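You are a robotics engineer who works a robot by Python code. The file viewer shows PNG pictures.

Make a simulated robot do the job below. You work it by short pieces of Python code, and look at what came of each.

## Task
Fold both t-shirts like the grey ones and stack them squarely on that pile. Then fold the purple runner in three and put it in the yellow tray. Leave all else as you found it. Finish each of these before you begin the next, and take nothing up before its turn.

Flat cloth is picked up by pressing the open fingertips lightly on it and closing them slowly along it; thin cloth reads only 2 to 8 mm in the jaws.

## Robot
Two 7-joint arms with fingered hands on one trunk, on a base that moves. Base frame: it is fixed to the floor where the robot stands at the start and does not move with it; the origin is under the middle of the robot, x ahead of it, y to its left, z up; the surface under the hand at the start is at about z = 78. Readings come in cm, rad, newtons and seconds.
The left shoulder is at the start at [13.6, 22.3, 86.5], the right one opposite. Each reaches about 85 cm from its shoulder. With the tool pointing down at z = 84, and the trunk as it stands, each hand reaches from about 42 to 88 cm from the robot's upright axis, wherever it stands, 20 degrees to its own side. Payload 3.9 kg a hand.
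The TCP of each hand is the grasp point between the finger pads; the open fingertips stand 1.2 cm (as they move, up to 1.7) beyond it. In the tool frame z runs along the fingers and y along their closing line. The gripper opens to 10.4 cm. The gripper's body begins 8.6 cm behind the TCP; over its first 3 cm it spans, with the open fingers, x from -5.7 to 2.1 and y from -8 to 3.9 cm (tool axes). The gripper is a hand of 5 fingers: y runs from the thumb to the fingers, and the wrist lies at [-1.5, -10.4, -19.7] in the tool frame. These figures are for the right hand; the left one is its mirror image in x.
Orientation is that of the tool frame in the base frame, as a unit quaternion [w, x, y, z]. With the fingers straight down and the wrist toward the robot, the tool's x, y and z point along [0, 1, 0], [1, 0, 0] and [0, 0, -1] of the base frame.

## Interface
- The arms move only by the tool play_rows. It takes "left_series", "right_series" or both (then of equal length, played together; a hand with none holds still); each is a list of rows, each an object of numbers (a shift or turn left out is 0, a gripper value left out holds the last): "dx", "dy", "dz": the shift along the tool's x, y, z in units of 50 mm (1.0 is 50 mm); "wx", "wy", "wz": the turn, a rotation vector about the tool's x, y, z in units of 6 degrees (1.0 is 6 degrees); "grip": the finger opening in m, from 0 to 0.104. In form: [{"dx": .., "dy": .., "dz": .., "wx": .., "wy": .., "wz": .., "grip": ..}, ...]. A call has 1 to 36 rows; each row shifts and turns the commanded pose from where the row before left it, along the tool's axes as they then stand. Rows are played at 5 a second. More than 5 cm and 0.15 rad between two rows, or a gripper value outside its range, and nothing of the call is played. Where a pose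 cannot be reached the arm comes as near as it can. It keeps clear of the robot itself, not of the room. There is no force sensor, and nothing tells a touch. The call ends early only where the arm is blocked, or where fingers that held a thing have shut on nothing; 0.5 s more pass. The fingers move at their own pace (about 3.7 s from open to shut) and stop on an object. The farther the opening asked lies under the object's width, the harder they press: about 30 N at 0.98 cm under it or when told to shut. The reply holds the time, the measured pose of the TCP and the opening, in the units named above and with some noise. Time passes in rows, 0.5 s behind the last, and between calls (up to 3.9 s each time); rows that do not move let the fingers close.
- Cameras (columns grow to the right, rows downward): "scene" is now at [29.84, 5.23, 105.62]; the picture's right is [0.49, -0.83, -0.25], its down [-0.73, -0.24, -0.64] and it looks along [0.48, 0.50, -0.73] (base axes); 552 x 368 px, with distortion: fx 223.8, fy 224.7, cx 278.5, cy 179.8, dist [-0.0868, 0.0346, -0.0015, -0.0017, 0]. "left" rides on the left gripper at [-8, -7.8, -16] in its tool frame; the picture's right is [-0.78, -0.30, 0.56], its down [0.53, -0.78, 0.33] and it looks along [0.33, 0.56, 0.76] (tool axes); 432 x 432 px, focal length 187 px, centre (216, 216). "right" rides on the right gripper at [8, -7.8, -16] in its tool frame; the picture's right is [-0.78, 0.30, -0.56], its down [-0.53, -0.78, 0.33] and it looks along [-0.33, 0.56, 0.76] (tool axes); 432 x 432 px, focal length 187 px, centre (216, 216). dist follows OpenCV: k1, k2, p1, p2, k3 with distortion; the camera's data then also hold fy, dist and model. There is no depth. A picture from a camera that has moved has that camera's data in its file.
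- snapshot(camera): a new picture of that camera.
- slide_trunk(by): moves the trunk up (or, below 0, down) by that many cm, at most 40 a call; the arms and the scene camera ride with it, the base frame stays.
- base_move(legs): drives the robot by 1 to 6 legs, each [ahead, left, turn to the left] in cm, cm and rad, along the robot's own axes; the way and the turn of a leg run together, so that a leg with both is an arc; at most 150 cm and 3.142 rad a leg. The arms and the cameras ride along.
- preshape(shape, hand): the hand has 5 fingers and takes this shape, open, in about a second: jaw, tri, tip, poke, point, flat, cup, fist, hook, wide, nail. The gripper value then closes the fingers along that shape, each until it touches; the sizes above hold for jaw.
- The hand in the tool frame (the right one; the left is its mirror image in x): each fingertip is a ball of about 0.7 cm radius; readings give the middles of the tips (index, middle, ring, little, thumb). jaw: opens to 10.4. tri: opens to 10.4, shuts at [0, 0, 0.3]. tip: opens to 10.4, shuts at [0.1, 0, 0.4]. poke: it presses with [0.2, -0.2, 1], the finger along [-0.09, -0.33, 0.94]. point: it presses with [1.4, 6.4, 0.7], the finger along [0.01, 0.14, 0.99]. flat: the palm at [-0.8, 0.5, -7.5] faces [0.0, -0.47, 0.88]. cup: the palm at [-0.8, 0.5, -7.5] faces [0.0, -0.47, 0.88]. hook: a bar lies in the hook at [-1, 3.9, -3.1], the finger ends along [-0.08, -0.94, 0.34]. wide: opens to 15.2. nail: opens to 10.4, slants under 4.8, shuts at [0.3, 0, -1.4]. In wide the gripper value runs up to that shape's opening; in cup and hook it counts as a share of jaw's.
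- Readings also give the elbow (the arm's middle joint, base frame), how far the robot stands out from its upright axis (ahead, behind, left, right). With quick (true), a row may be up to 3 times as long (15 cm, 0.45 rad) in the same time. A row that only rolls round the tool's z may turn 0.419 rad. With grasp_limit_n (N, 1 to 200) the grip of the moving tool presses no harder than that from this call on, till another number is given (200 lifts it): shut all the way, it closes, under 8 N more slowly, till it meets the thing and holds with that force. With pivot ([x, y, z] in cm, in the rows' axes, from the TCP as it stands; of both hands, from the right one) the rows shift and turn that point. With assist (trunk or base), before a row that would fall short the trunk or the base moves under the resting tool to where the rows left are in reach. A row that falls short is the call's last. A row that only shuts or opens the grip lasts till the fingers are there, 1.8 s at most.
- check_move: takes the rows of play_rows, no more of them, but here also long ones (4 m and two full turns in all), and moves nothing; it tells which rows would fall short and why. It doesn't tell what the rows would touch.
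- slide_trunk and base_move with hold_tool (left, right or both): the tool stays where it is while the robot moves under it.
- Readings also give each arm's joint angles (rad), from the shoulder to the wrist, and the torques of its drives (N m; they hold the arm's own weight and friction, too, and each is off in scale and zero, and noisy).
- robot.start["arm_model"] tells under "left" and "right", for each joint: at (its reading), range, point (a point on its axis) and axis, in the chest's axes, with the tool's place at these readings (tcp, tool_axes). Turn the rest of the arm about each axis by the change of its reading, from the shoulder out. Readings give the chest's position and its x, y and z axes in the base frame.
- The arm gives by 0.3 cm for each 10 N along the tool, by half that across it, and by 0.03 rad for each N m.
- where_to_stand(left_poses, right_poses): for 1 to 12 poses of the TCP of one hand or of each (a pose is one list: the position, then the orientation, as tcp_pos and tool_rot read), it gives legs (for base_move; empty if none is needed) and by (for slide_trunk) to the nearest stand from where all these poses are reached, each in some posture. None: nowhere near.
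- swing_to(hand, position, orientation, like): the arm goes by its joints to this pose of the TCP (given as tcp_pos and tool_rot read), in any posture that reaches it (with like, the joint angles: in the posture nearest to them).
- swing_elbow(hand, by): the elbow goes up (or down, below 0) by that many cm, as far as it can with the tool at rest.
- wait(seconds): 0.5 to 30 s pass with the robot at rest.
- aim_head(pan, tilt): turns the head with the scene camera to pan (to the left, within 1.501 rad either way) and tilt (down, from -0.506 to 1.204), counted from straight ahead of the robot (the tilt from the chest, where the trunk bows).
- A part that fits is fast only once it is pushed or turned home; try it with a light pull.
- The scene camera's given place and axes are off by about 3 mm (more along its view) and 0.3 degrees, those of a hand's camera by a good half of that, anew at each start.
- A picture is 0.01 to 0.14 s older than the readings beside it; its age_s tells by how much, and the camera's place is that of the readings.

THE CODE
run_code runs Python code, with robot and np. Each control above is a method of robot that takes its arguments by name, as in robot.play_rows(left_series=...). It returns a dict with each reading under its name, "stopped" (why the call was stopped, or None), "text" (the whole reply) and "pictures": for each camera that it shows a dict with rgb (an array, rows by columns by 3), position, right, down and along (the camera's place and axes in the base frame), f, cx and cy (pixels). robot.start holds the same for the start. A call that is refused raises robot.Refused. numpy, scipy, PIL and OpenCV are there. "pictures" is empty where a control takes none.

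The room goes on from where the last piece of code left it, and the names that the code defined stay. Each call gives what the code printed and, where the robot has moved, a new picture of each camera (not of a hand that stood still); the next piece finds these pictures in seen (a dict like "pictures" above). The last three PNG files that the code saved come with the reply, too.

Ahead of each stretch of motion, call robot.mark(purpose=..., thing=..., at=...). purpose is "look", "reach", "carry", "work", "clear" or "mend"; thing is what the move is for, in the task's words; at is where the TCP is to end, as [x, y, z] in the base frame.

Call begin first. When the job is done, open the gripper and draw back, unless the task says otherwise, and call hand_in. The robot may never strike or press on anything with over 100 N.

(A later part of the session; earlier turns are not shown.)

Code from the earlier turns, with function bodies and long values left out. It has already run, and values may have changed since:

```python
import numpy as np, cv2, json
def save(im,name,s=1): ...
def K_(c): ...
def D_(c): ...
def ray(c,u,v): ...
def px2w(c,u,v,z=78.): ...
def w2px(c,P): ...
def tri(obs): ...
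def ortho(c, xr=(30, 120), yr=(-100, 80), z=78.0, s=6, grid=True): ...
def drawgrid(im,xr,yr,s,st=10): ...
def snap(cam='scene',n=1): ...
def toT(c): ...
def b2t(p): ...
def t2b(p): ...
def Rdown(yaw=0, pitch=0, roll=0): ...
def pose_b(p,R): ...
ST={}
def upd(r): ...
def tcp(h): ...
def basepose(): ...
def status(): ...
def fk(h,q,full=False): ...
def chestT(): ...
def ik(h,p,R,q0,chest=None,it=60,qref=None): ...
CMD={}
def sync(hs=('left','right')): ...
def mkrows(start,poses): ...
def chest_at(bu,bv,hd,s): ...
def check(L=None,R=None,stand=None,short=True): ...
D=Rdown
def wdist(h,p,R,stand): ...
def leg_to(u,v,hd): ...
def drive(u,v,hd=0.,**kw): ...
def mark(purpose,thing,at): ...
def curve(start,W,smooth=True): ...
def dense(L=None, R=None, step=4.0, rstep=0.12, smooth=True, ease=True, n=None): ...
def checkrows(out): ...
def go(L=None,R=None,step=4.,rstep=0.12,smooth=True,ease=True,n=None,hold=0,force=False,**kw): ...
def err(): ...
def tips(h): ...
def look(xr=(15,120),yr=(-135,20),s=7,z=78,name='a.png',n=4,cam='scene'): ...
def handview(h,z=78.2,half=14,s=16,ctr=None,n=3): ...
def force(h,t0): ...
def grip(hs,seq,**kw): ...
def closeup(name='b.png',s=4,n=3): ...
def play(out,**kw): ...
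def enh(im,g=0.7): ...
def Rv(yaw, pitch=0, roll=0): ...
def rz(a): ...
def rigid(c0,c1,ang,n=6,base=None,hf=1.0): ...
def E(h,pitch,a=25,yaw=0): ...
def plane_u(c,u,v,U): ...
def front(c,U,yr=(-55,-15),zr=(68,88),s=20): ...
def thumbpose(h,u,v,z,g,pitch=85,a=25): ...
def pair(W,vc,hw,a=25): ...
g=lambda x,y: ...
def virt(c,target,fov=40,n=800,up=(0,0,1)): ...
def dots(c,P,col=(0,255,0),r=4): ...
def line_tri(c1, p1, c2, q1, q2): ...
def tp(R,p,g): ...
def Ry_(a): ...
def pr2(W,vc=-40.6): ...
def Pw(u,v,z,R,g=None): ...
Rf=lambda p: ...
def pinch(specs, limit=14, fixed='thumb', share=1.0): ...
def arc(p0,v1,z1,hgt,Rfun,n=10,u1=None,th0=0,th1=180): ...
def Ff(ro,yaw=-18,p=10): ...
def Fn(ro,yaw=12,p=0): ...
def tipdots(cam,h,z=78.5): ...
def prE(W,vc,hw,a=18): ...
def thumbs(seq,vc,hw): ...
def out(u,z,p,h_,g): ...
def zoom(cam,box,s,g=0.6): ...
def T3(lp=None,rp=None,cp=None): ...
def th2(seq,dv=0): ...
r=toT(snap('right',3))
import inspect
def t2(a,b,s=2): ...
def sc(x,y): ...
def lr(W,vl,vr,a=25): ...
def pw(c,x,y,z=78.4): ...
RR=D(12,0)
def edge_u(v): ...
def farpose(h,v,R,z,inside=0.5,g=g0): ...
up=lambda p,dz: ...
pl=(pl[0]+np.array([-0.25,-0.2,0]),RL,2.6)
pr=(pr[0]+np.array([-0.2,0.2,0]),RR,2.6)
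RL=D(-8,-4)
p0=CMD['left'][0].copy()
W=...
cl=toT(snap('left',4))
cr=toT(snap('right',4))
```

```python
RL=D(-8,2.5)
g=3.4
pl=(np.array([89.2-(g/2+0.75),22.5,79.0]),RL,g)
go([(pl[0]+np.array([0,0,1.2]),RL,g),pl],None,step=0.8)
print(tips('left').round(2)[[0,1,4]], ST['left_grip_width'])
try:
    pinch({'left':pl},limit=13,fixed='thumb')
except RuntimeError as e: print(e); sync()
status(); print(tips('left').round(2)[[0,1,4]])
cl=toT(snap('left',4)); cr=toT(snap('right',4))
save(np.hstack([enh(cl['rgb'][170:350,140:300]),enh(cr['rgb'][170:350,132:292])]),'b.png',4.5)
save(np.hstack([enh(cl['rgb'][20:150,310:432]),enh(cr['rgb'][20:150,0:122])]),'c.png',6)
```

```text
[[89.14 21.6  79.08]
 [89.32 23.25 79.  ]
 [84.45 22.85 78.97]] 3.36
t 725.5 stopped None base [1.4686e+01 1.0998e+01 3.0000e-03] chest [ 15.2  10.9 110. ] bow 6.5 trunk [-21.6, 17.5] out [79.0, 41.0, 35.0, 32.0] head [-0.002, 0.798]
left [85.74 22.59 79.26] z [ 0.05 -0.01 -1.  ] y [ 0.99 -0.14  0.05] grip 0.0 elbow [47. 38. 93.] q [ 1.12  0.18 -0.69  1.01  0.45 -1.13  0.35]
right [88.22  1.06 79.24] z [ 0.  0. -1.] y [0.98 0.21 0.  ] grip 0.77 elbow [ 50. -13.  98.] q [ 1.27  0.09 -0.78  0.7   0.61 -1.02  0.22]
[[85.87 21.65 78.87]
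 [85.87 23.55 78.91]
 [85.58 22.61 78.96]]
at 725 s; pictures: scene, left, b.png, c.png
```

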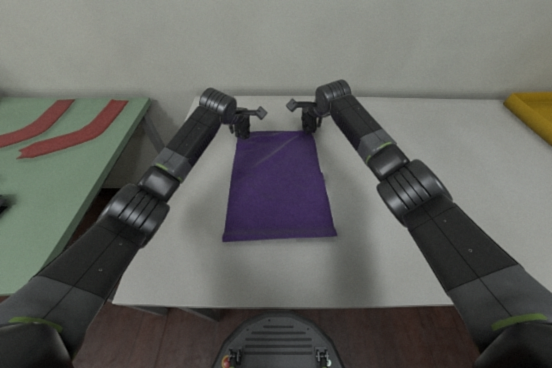

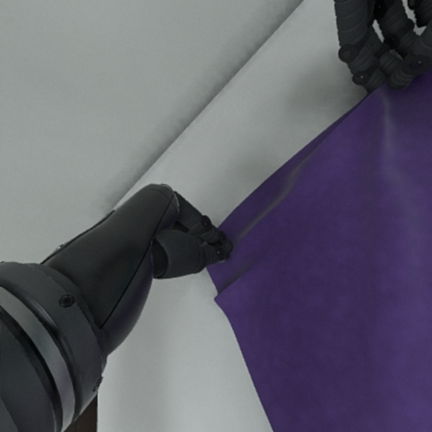

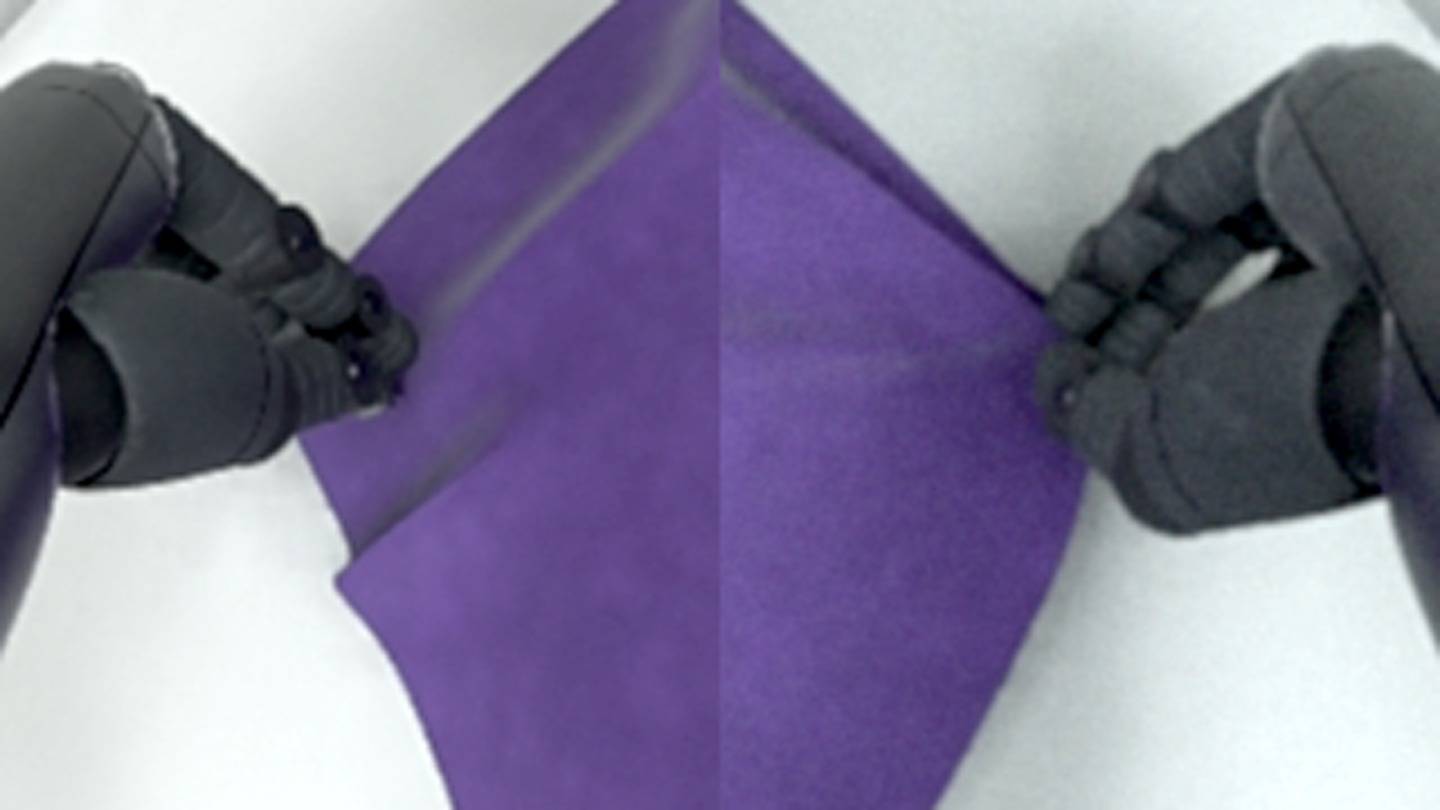

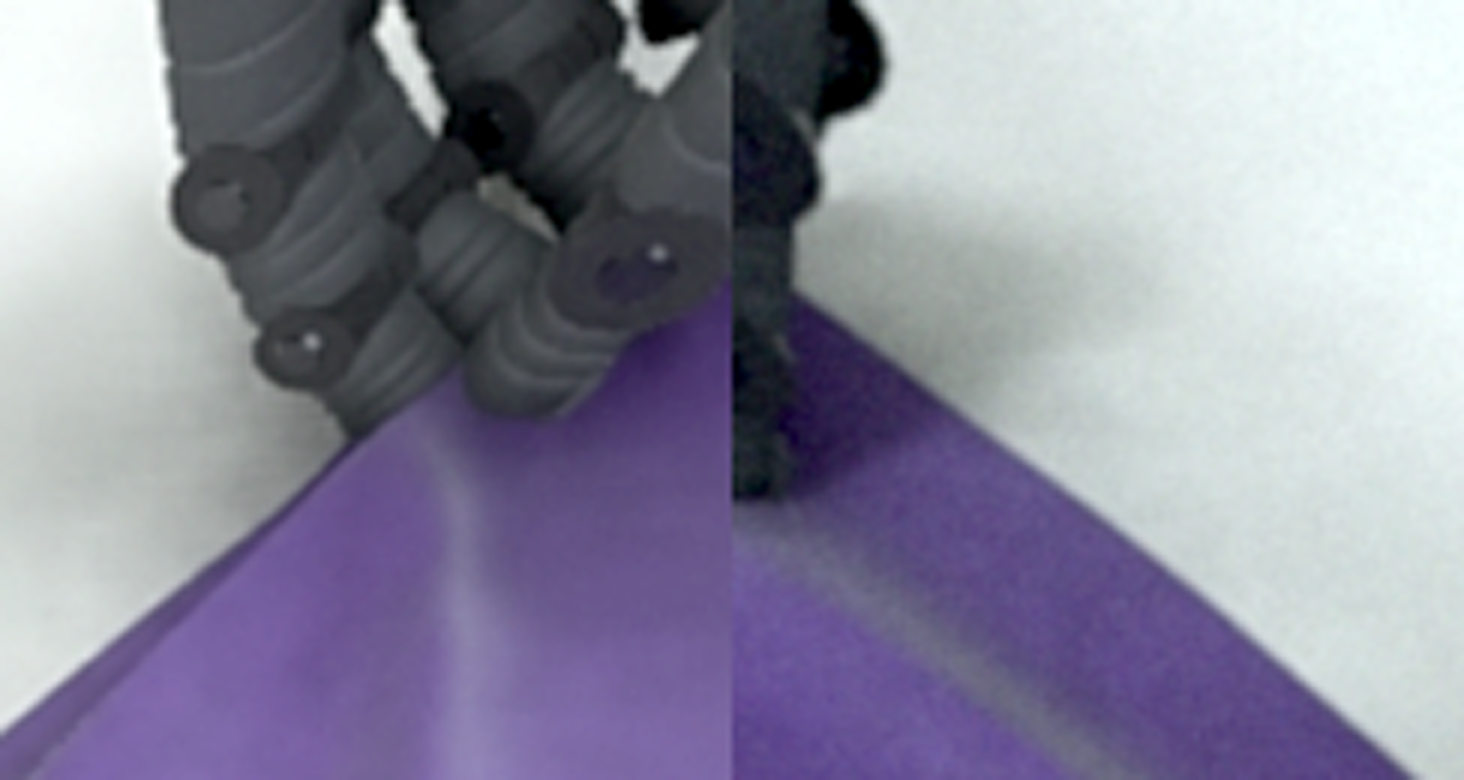

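```python
mark('mend','purple runner',(85,21.8,79))
p0=CMD['left'][0].copy()
g=4.2; RL=D(-8,1.5)
pl=(np.array([89.3-(g/2+0.75),21.8,78.7]),RL,g)
W=[(p0+np.array([0,0,1.0]),CMD['left'][1],0),(p0+np.array([0.1,-0.1,1.9]),CMD['left'][1],1.3)]
for i in range(1,7):
    f=i/6; W.append((np.r_[(1-f)*p0[:2]+f*pl[0][:2],81.0],RL,1.3+(g-1.3)*f))
go(W,None,n=len(W),ease=False,smooth=False)
cl=toT(snap('left',4))
im=np.array(ortho(cl,(78,96),(10,30),z=78.3,s=30)); 
for t in tips('left')[[0,1,2,4]]: cv2.circle(im,(int((30-t[1])*30),int((96-t[0])*30)),5,(0,255,0),-1)
save(im,'a.png'); print(tips('left').round(2), ST['left_fingertips'])
```

```text
[[89.18 20.74 80.6 ]
 [89.37 22.48 80.71]
 [89.48 24.1  81.14]
 [89.95 25.44 82.27]
 [83.63 22.1  80.64]] [[-0.6, 2.81, 0.48], [1.15, 2.76, 0.36], [2.77, 2.66, -0.08], [4.15, 2.97, -1.2], [-0.03, -2.87, 0.28]]
at 728 s; pictures: scene, left, a.png
```

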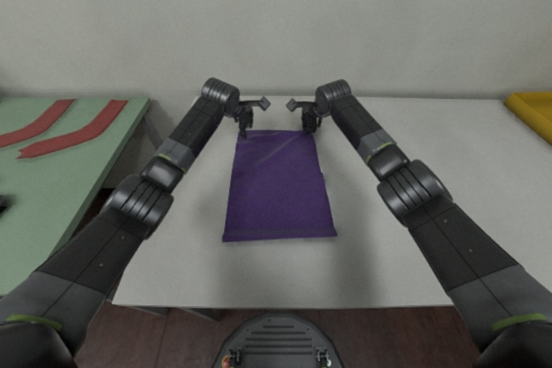

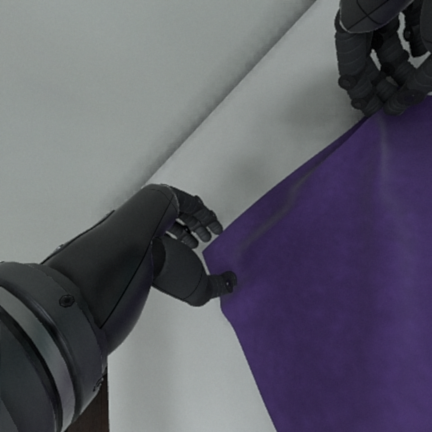

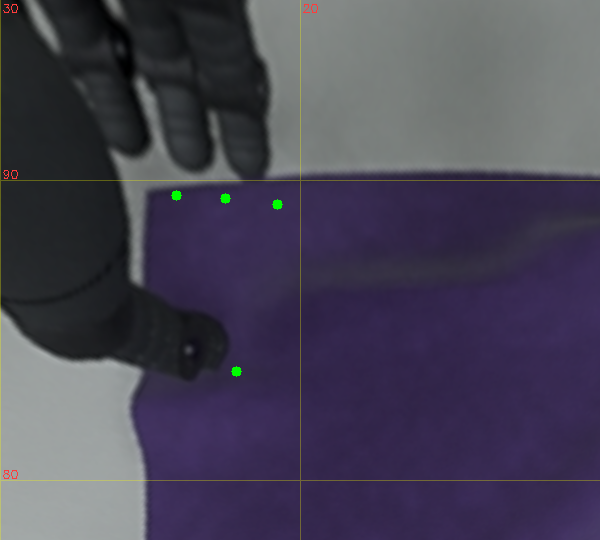

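```python
g=4.2
p=np.array([89.15-(g/2+0.75),21.0,78.75])
go([(p+np.array([0,0,0.9]),D(-8,2),g),(p,D(-8,2),g)],None,step=0.8)
print(tips('left').round(2)[[0,1,4]])
y=D(-8,0)[:,1]
W=[(p-y*(g-x)/2*0.6,D(-8,pp),x) for x,pp in ((3.7,2.2),(3.2,2.5),(2.7,2.9),(2.2,3.3))]
go(W,None,n=4,ease=False,smooth=False,grasp_limit_n=16)
print(tips('left').round(2)[[0,1,4]],ST['left_grip_width'])
cl=toT(snap('left',4)); cr=toT(snap('right',4))
save(enh(cl['rgb'][170:350,140:320]),'b.png',5)
save(enh(cr['rgb'][20:150,0:122]),'c.png',6)
```

```text
[[89.03 19.94 78.94]
 [89.31 21.66 79.03]
 [83.48 21.45 78.88]]
[[87.39 20.05 79.07]
 [87.65 21.74 78.97]
 [83.43 21.32 78.88]] 2.62
at 731 s; pictures: scene, left, b.png, c.png
```

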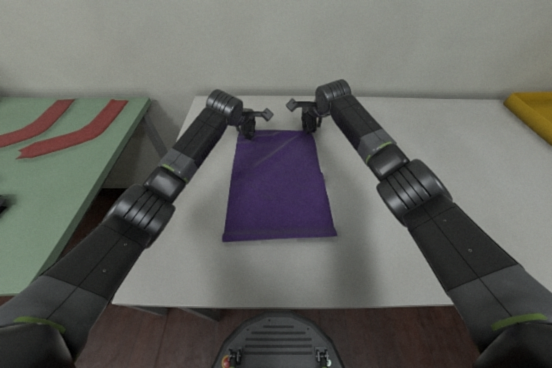

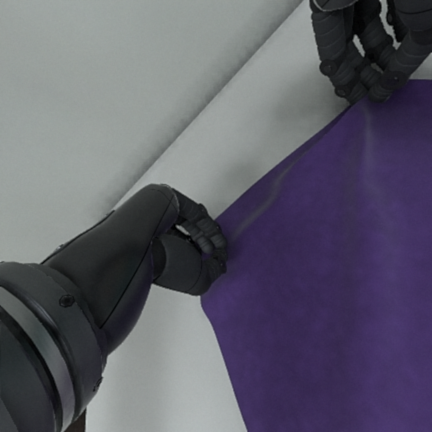

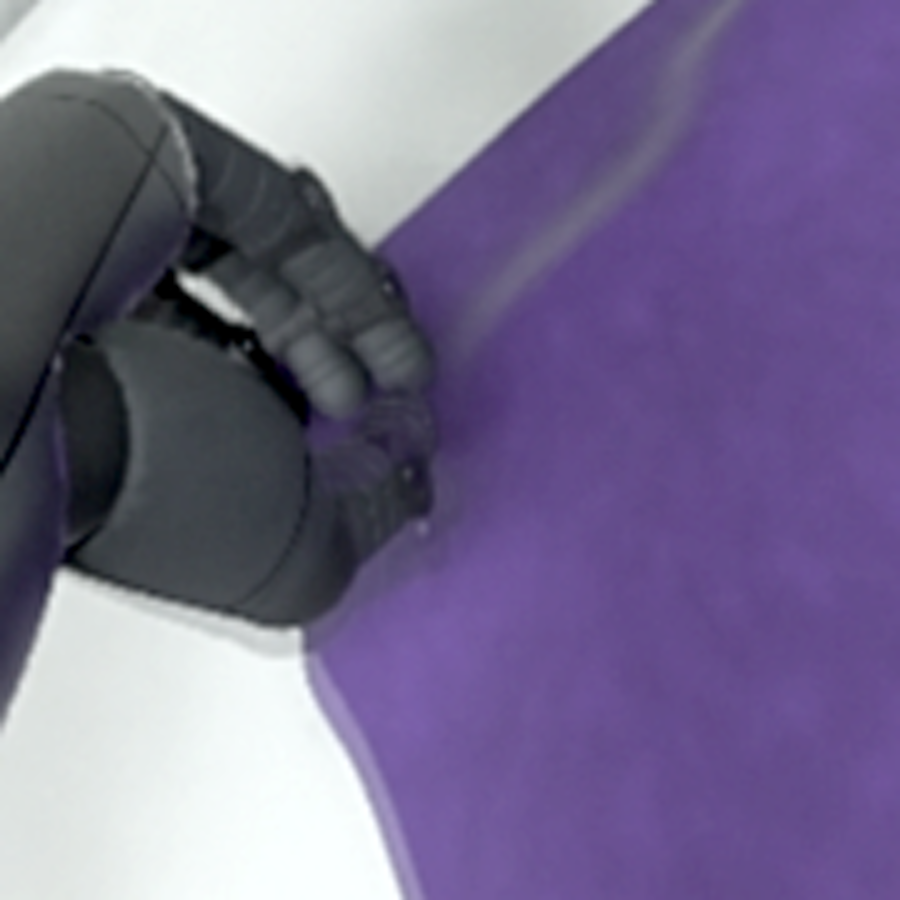

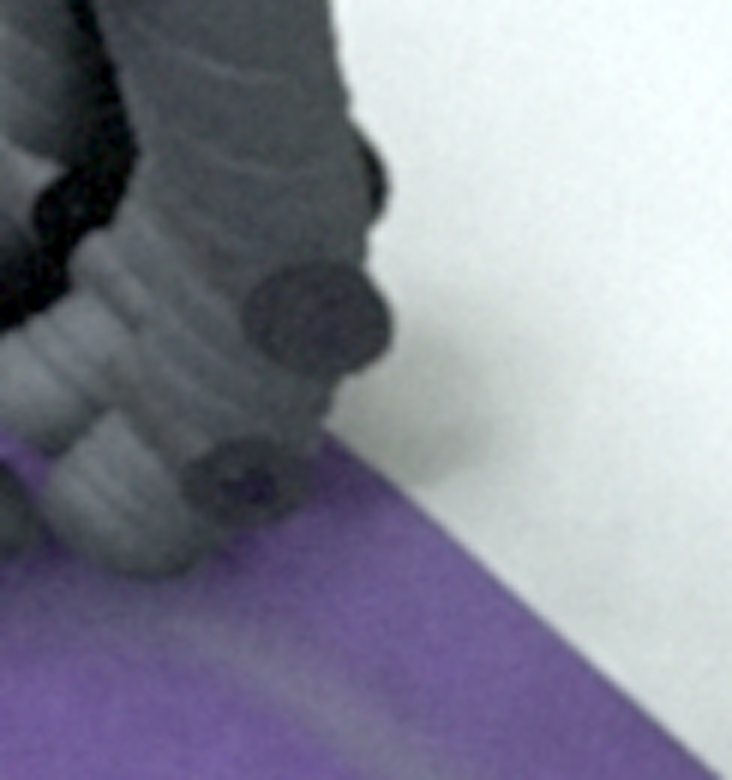

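```python
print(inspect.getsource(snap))
r=robot.snapshot('left'); print(r['text'][:1500])
status(); print(tips('left').round(2)); print(CMD['left'][0],CMD['left'][2:])
cl=toT(snap('left',4)); cr=toT(snap('right',4))
save(enh(cl['rgb'][170:350,140:320]),'b.png',5)
save(enh(cr['rgb'][20:150,0:122]),'c.png',6)
save(np.hstack([np.array(ortho(c,(72,100),(-10,32),z=78.4,s=15)) for c in (cl,cr)]),'a.png')
```

```text
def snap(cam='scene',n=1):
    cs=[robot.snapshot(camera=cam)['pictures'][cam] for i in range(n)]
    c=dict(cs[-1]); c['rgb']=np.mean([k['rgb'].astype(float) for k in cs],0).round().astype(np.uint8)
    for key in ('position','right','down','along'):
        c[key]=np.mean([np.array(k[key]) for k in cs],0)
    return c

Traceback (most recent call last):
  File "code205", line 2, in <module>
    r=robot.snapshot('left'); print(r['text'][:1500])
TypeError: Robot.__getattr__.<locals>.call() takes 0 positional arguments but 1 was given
at 731 s; pictures: none, as the robot has not moved
```

```python
r=robot.snapshot(camera='left'); print(r['text'][:1200])
status(); print(tips('left').round(2)); print(CMD['left'][0],CMD['left'][2:])
cl=toT(snap('left',4)); cr=toT(snap('right',4))
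save(enh(cl['rgb'][170:350,140:320]),'b.png',5)
save(enh(cr['rgb'][20:150,0:122]),'c.png',6)
save(np.hstack([np.array(ortho(c,(72,100),(-10,32),z=78.4,s=15)) for c in (cl,cr)]),'a.png')
```

```text
taken
t 730.2 stopped None base [1.4686e+01 1.0998e+01 3.0000e-03] chest [ 15.2  10.9 110. ] bow 6.4 trunk [-21.6, 17.5] out [79.0, 41.0, 34.0, 32.0] head [-0.002, 0.798]
left [85.7  20.95 79.35] z [ 0.05 -0.01 -1.  ] y [ 0.99 -0.15  0.06] grip 2.62 elbow [47. 37. 93.] q [ 1.12  0.15 -0.69  1.    0.43 -1.13  0.36]
right [88.18  1.06 79.25] z [ 0.  0. -1.] y [0.98 0.21 0.  ] grip 0.77 elbow [ 50. -13.  98.] q [ 1.27  0.09 -0.78  0.69  0.61 -1.02  0.21]
[[87.39 20.05 79.07]
 [87.65 21.74 78.97]
 [87.8  23.51 79.34]
 [88.13 24.81 80.77]
 [83.43 21.32 78.88]]
[85.70583916 21.08350386 78.75      ] ()
at 731 s; pictures: b.png, c.png, a.png
```

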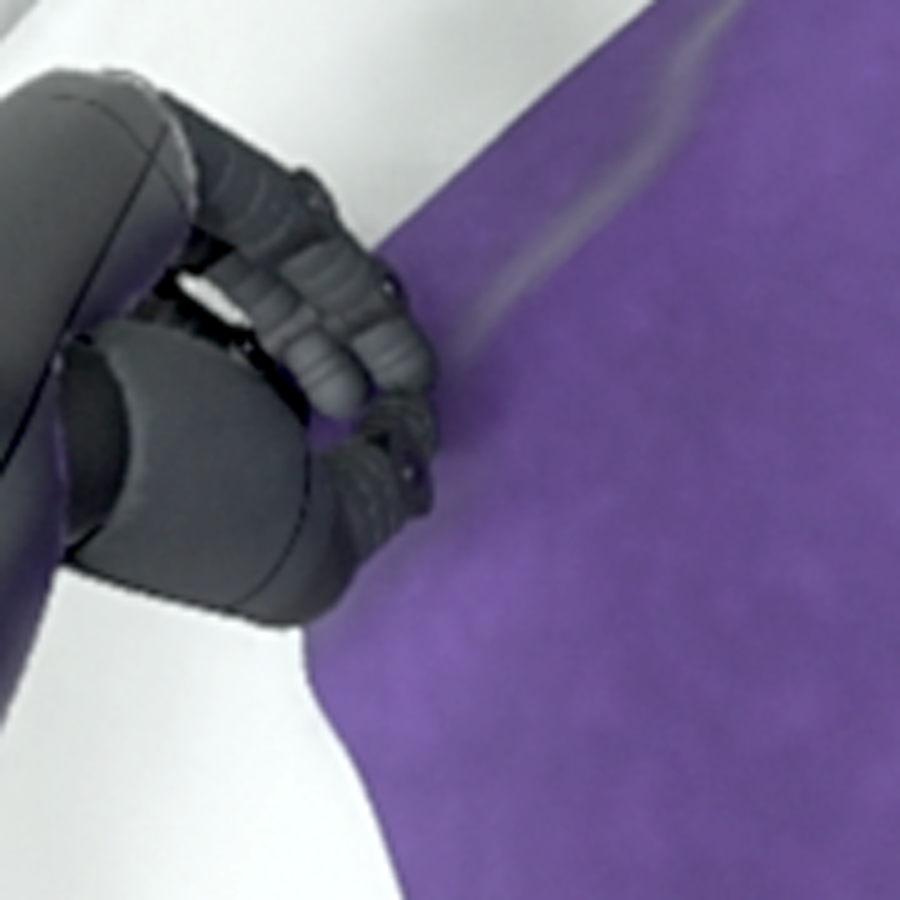

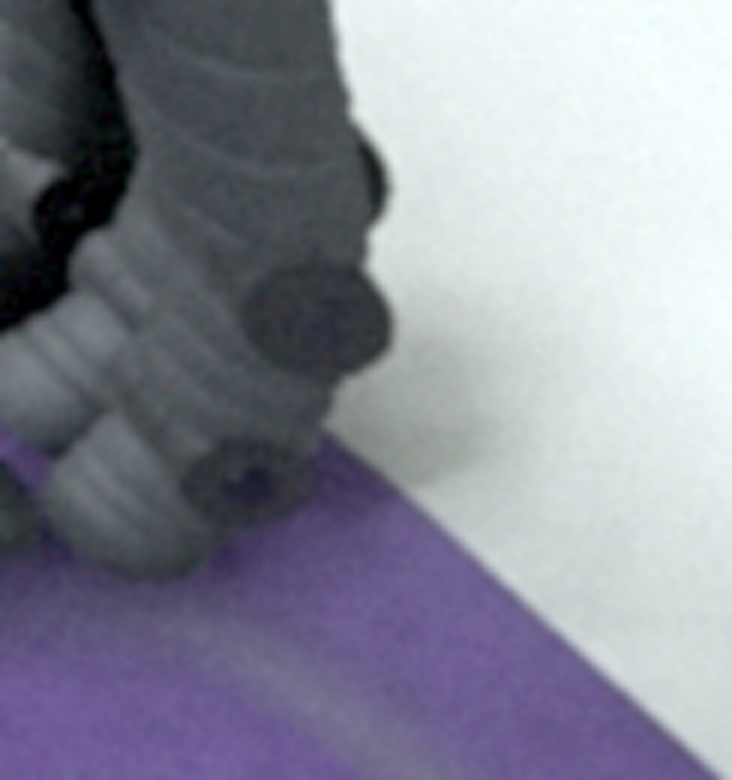

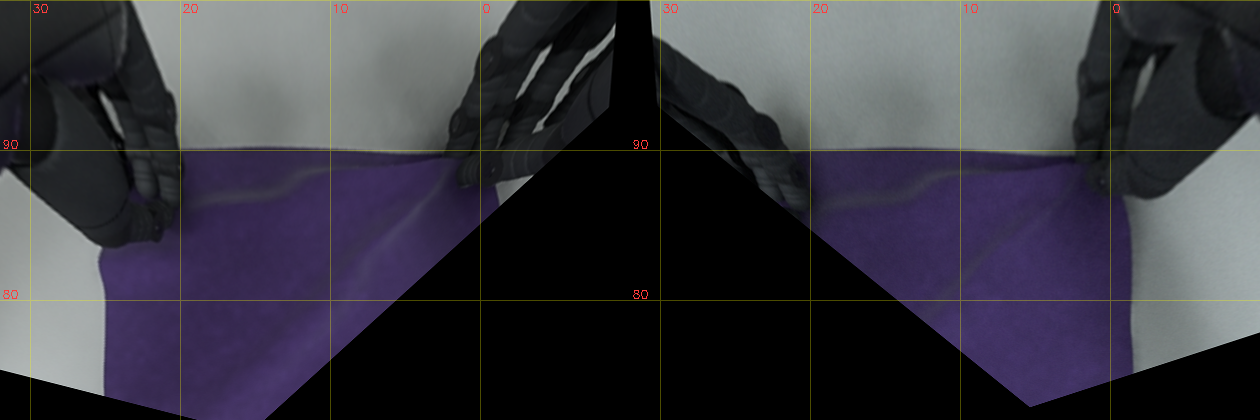

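```python
upd(robot.wait(seconds=0.5)); status(); print(ST['left_fingertips'])
mark('mend','purple runner',(85.4,22.3,80.8))
p0=CMD['left'][0].copy(); R0=CMD['left'][1]
g=6.0; RL=D(-6,0)
tgt=np.array([89.2-(g/2+0.75),22.4,80.9])
gs=max(1.3,ST['left_grip_width'])
W=[(np.r_[p0[:2],79.9],R0,gs)]
for i in range(1,10):
    f=i/9; W.append((np.r_[(1-f)*p0[:2]+f*tgt[:2],80.9],RL,gs+(g-gs)*f))
go(W,None,n=len(W),ease=False,smooth=False,grasp_limit_n=13)
status(); print(ST['left_fingertips']); print(tips('left').round(2))
cl=toT(snap('left',4))
im=np.array(ortho(cl,(74,96),(8,30),z=78.3,s=30)); 
for t in tips('left')[[0,1,2,4]]: cv2.circle(im,(int((30-t[1])*30),int((96-t[0])*30)),5,(0,255,0),-1)
save(im,'a.png')
```

```text
t 731.1 stopped None base [1.4695e+01 1.0994e+01 3.0000e-03] chest [ 15.3  10.9 110. ] bow 6.5 trunk [-21.6, 17.5] out [79.0, 41.0, 34.0, 32.0] head [-0.002, 0.798]
left [85.85 20.91 79.27] z [ 0.06 -0.01 -1.  ] y [ 0.99 -0.14  0.06] grip 1.96 elbow [47. 37. 93.] q [ 1.11  0.15 -0.7   1.    0.42 -1.12  0.37]
right [88.22  1.04 79.25] z [ 0.  0. -1.] y [0.98 0.21 0.  ] grip 0.77 elbow [ 50. -13.  98.] q [ 1.27  0.09 -0.78  0.7   0.61 -1.02  0.22]
[[-0.67, 2.25, 0.49], [1.13, 1.95, 0.52], [2.83, 1.88, 0.18], [4.16, 2.06, -1.19], [-0.12, -1.33, 0.21]]
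t 734.0 stopped None base [1.4686e+01 1.0998e+01 3.0000e-03] chest [ 15.3  10.9 110. ] bow 6.5 trunk [-21.6, 17.5] out [79.0, 41.0, 34.0, 32.0] head [-0.002, 0.798]
left [85.43 22.43 80.89] z [ 0. -0. -1.] y [ 0.99 -0.11  0.  ] grip 5.77 elbow [48. 37. 94.] q [ 1.15  0.16 -0.68  1.    0.44 -1.22  0.37]
right [88.24  1.06 79.24] z [ 0.  0. -1.] y [0.98 0.21 0.  ] grip 0.77 elbow [ 50. -13.  98.] q [ 1.27  0.09 -0.78  0.7   0.61 -1.03  0.22]
[[-0.62, 3.62, 0.43], [1.08, 3.77, 0.28], [2.79, 3.64, 0.11], [4.21, 4.02, -1.18], [-0.02, -3.78, 0.26]]
[[88.96 21.42 80.47]
 [89.3  23.09 80.62]
 [89.35 24.81 80.79]
 [89.88 26.18 82.08]
 [81.67 22.81 80.62]]
at 734 s; pictures: scene, left, a.png
```

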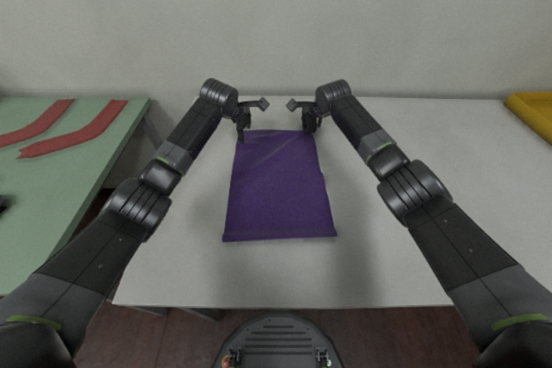

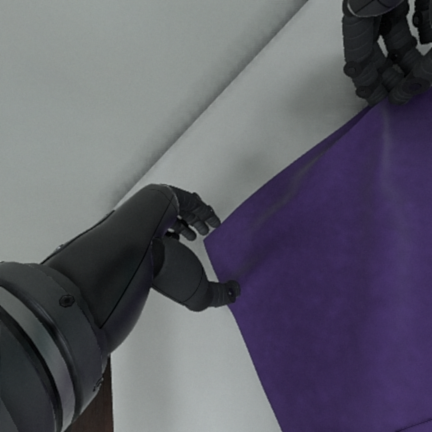

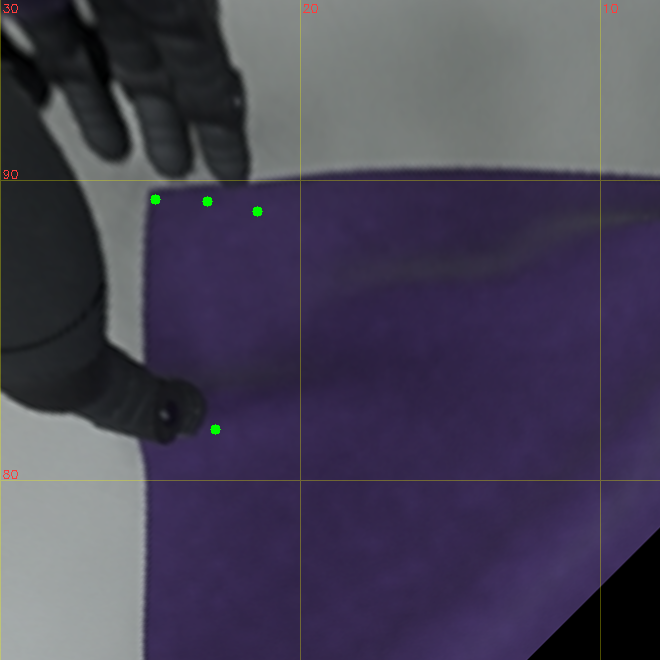

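```python
p=np.array([85.3,22.4,79.1])
W=[(p+np.array([0,0,z]),RL,6.0) for z in (1.0,0.4,0.0)]+[(p+np.array([-d,0.05*d,0]),RL,6.0) for d in (0,0.4,0.9,1.4,1.9,2.4,2.9,3.2)]
go(W,None,n=len(W),ease=False,smooth=False)
status(); print(tips('left').round(2))
cl=toT(snap('left',3)); cr=toT(snap('right',3))
save(enh(cl['rgb'][170:370,140:340]),'b.png',5)
im=np.array(ortho(cl,(72,96),(6,30),z=78.3,s=30)); 
for t in tips('left')[[0,1,2,4]]: cv2.circle(im,(int((30-t[1])*30),int((96-t[0])*30)),5,(0,255,0),-1)
save(im,'a.png')
```

```text
t 736.5 stopped None base [1.4686e+01 1.0998e+01 3.0000e-03] chest [ 15.3  10.9 110. ] bow 6.5 trunk [-21.6, 17.5] out [79.0, 41.0, 36.0, 32.0] head [-0.002, 0.798]
left [82.12 22.57 79.24] z [ 0.01 -0.   -1.  ] y [ 0.99 -0.11  0.01] grip 5.92 elbow [46. 39. 92.] q [ 1.05  0.23 -0.7   1.2   0.43 -1.27  0.44]
right [88.22  1.07 79.24] z [ 0.  0. -1.] y [0.98 0.21 0.  ] grip 0.77 elbow [ 50. -13.  98.] q [ 1.27  0.09 -0.78  0.7   0.61 -1.02  0.22]
[[85.67 21.61 78.94]
 [85.98 23.23 78.99]
 [86.04 24.95 79.16]
 [86.56 26.32 80.45]
 [78.36 22.95 78.95]]
at 737 s; pictures: scene, left, b.png, a.png
```

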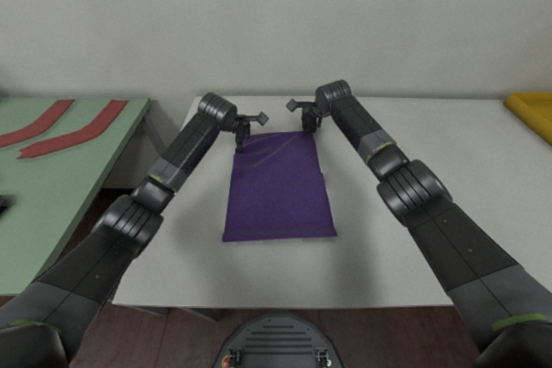

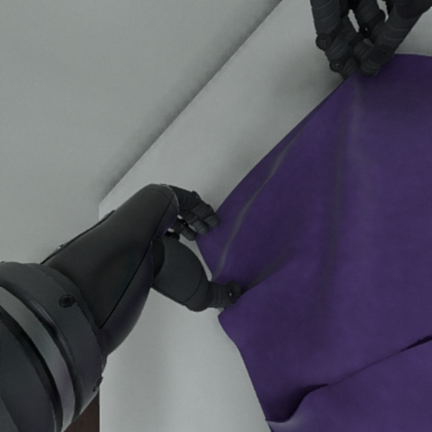

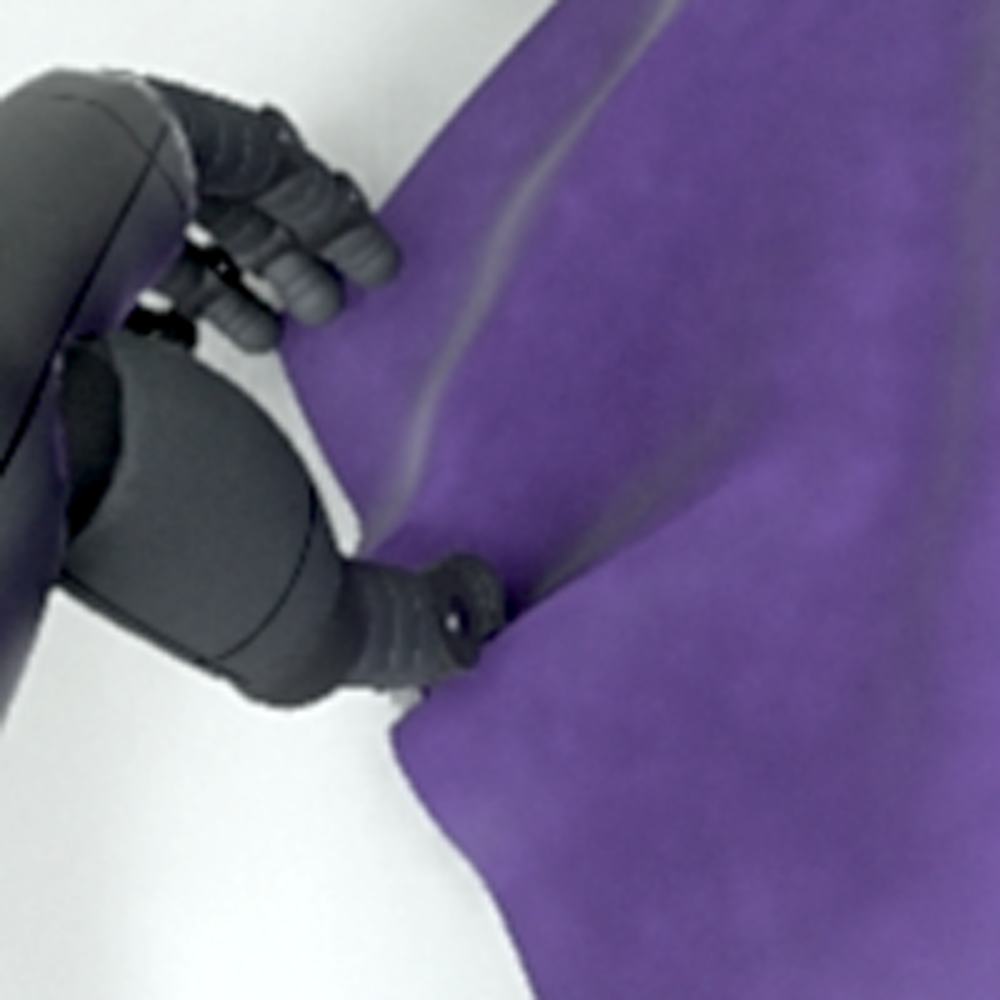

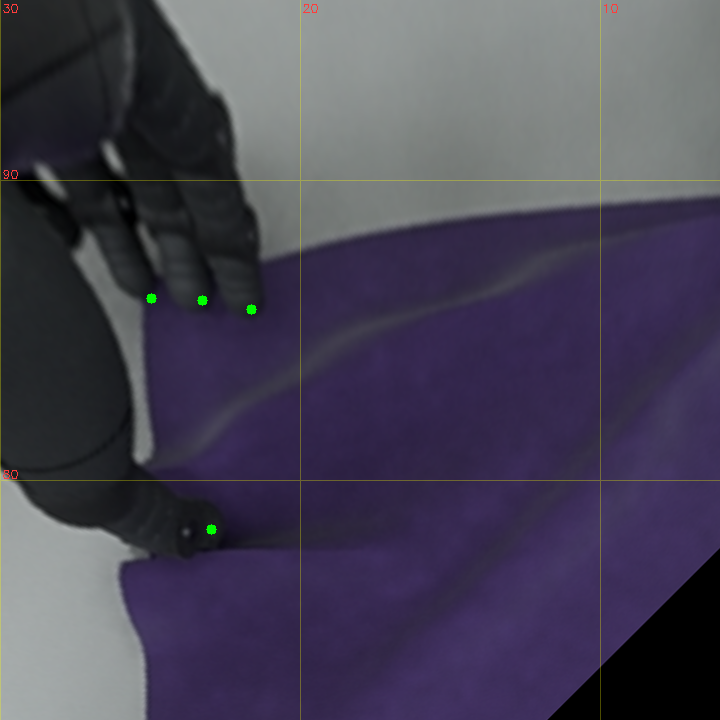

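```python
p=CMD['left'][0].copy(); p[2]=79.05
y=RL[:,1]
W=[(p+y*(6-x)/2,RL,x) for x in (5.6,5.1,4.6,4.1,3.6,3.1)]
go(W,None,n=len(W),ease=False,smooth=False,grasp_limit_n=13)
print(tips('left').round(2)[[0,1,4]],ST['left_grip_width'])
cl=toT(snap('left',2))
save(enh(cl['rgb'][170:370,140:340]),'b.png',5)
```

```text
[[84.89 21.75 78.84]
 [85.47 23.33 78.89]
 [82.06 22.68 78.95]] 2.24
at 739 s; pictures: scene, left, b.png
```

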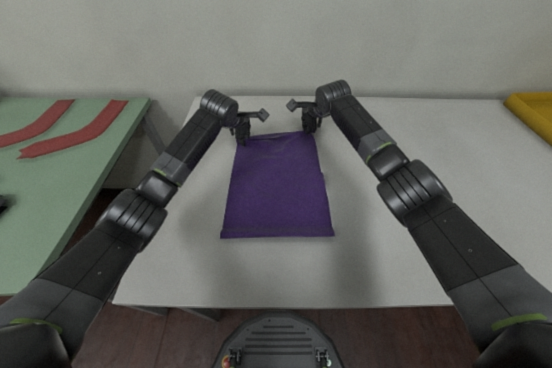

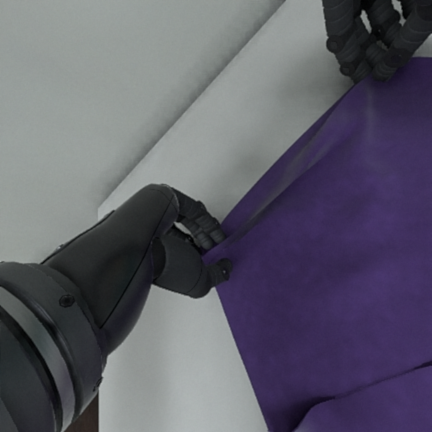

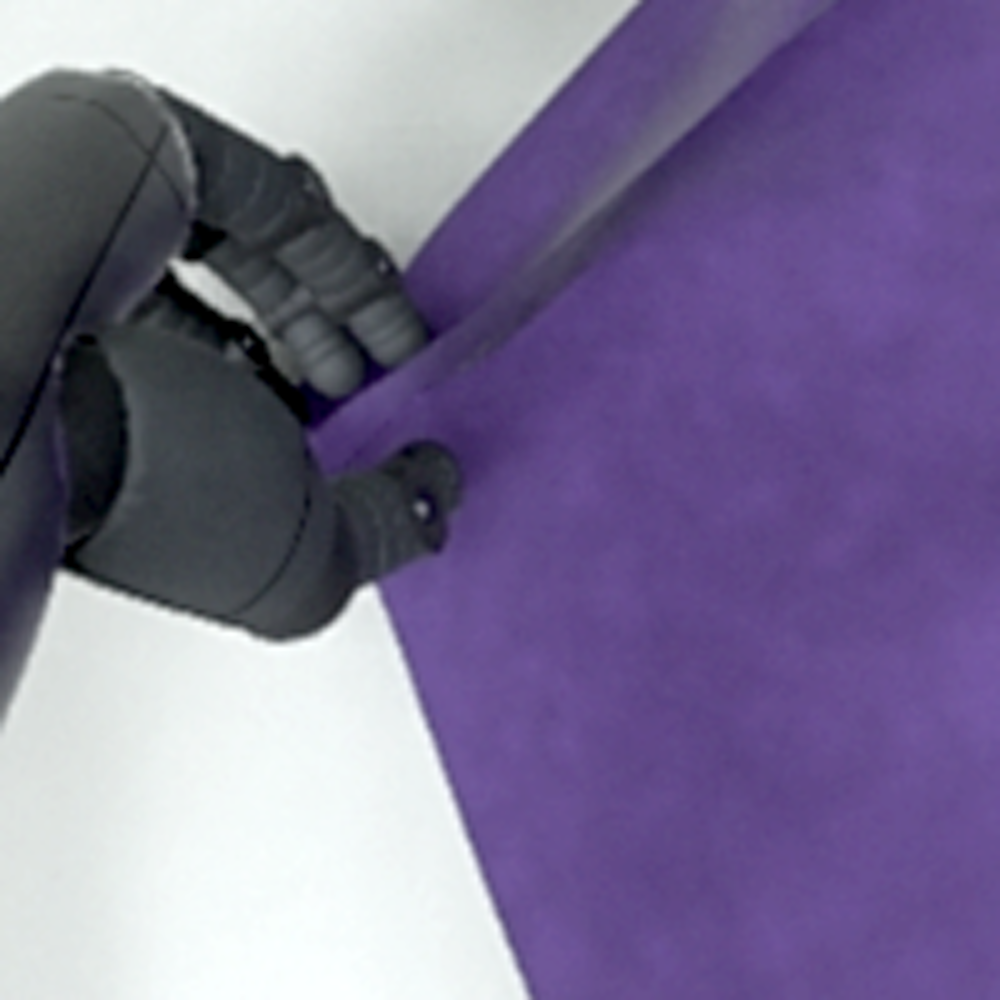

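```python
try:
    grip(('left',),[2.0,1.3,0,0],grasp_limit_n=13)
except RuntimeError as e: print(e); sync()
status(); print(tips('left').round(2)[[0,1,4]])
cl=toT(snap('left',3)); cr=toT(snap('right',3))
cs=look((35,100),(-12,35),s=13,name='a.png',z=78.4)
save(enh(cl['rgb']),'b.png',2); save(enh(cr['rgb']),'c.png',2)
```

```text
t 739.9 stopped None base [1.4686e+01 1.0998e+01 3.0000e-03] chest [ 15.3  10.9 110. ] bow 6.5 trunk [-21.6, 17.5] out [79.0, 41.0, 35.0, 32.0] head [-0.002, 0.798]
left [83.55 22.45 79.12] z [ 0. -0. -1.] y [ 0.99 -0.11  0.  ] grip 1.33 elbow [47. 38. 93.] q [ 1.08  0.2  -0.7   1.11  0.44 -1.23  0.42]
right [88.23  1.07 79.25] z [ 0.  0. -1.] y [0.98 0.21 0.  ] grip 0.77 elbow [ 50. -13.  98.] q [ 1.27  0.09 -0.78  0.7   0.61 -1.02  0.22]
[[84.46 21.79 78.95]
 [84.84 23.43 78.83]
 [83.14 22.4  79.14]]
at 740 s; pictures: scene, left, a.png, b.png, c.png
```

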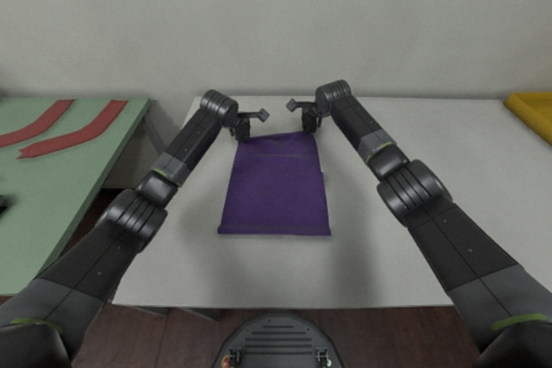

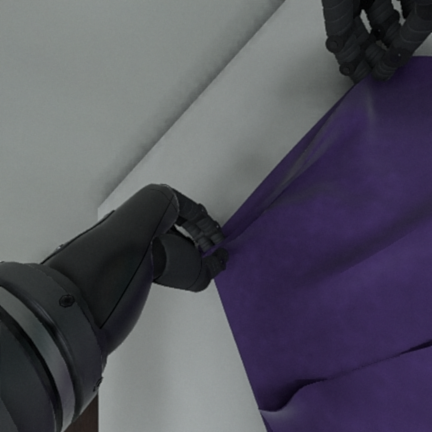

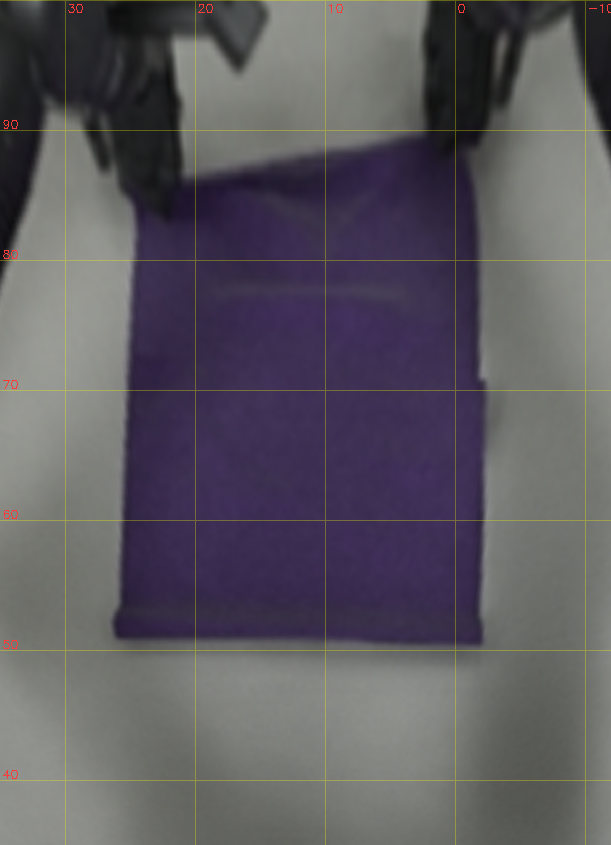

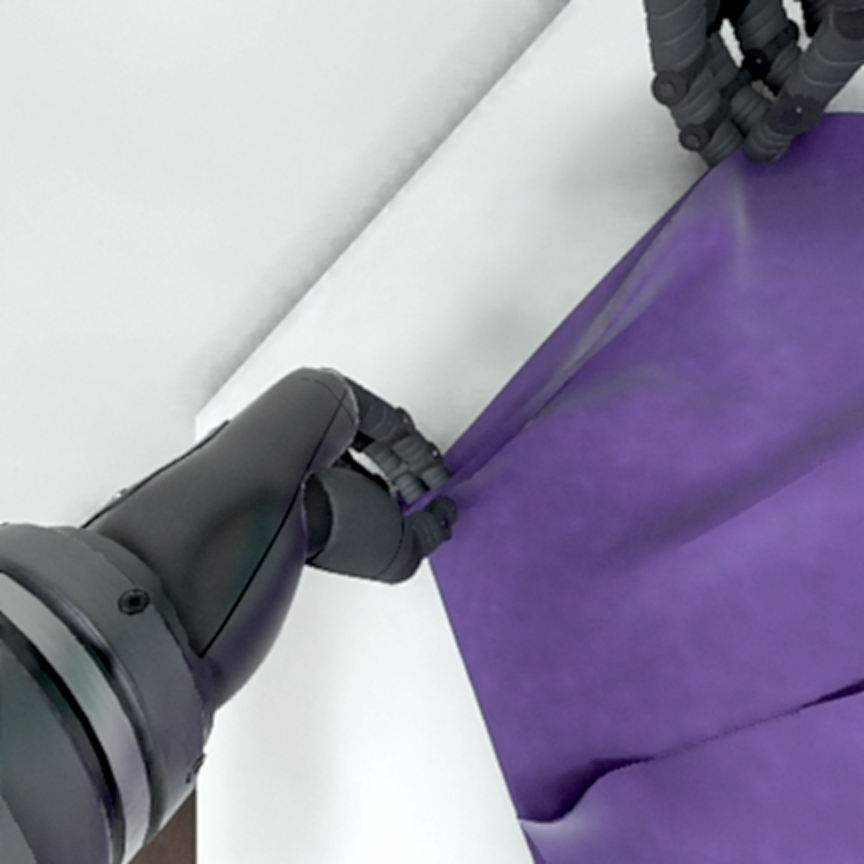

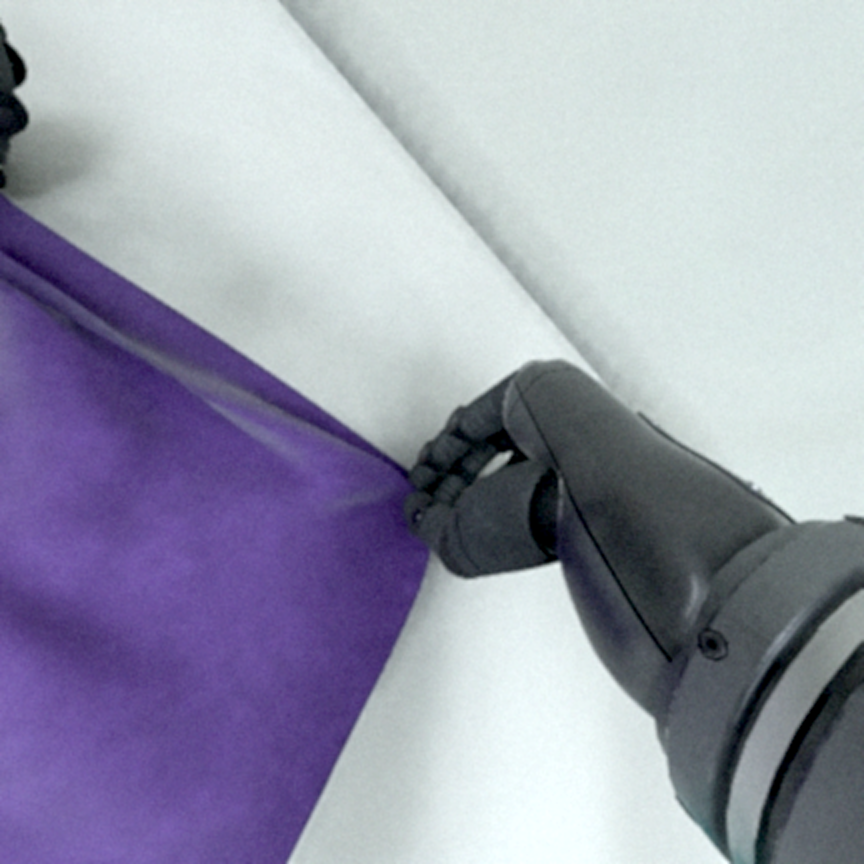

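```python
L=[Pw(83.0,22.4,80.8,D(-6,2)),Pw(81.2,22.4,83.2,D(-8,8)),Pw(78,22.5,85,D(-10,15))]
R=[Pw(87.3,1.07,81.5,D(12,2)),Pw(84.3,1.1,85.5,D(10,8)),Pw(79.5,1.2,89,D(8,15))]
mark('work','purple runner',(62.5,22.6,81))
go(L,R,step=1.6)
status()
if min(ST['left_grip_width'],ST['right_grip_width'])>0.1:
    drive(2.8,11.1,0.003); status()
cl=toT(snap('left',3)); cr=toT(snap('right',3))
cs=look((35,100),(-12,35),s=13,name='a.png',z=78.4)
save(enh(cl['rgb']),'b.png',2); save(enh(cr['rgb']),'c.png',2)
```

```text
t 742.5 stopped None base [1.4686e+01 1.0998e+01 3.0000e-03] chest [ 15.2  10.9 110. ] bow 6.5 trunk [-21.6, 17.5] out [69.0, 41.0, 41.0, 40.0] head [-0.002, 0.798]
left [77.93 22.57 84.97] z [ 0.26 -0.05 -0.97] y [ 0.95 -0.17  0.26] grip 0.53 elbow [42. 44. 89.] q [ 0.89  0.38 -0.66  1.67  0.34 -1.25  0.52]
right [79.45  1.15 88.95] z [ 0.26  0.04 -0.97] y [0.96 0.13 0.26] grip 0.73 elbow [ 45. -22.  92.] q [ 1.04  0.36 -0.75  1.62  0.37 -1.32  0.62]
t 744.6 stopped None base [3.0740e+00 1.1097e+01 5.0000e-03] chest [  3.5  11.  110. ] bow 6.5 trunk [-21.6, 17.5] out [69.0, 41.0, 41.0, 40.0] head [-0.002, 0.798]
left [66.13 22.83 84.91] z [ 0.25 -0.05 -0.97] y [ 0.95 -0.17  0.26] grip 0.53 elbow [30. 44. 89.] q [ 0.89  0.38 -0.66  1.67  0.34 -1.25  0.52]
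right [67.68  1.42 88.86] z [ 0.26  0.04 -0.97] y [0.96 0.14 0.26] grip 0.73 elbow [ 33. -21.  92.] q [ 1.04  0.36 -0.75  1.62  0.37 -1.32  0.62]
at 745 s; pictures: scene, right, left, a.png, b.png, c.png
```

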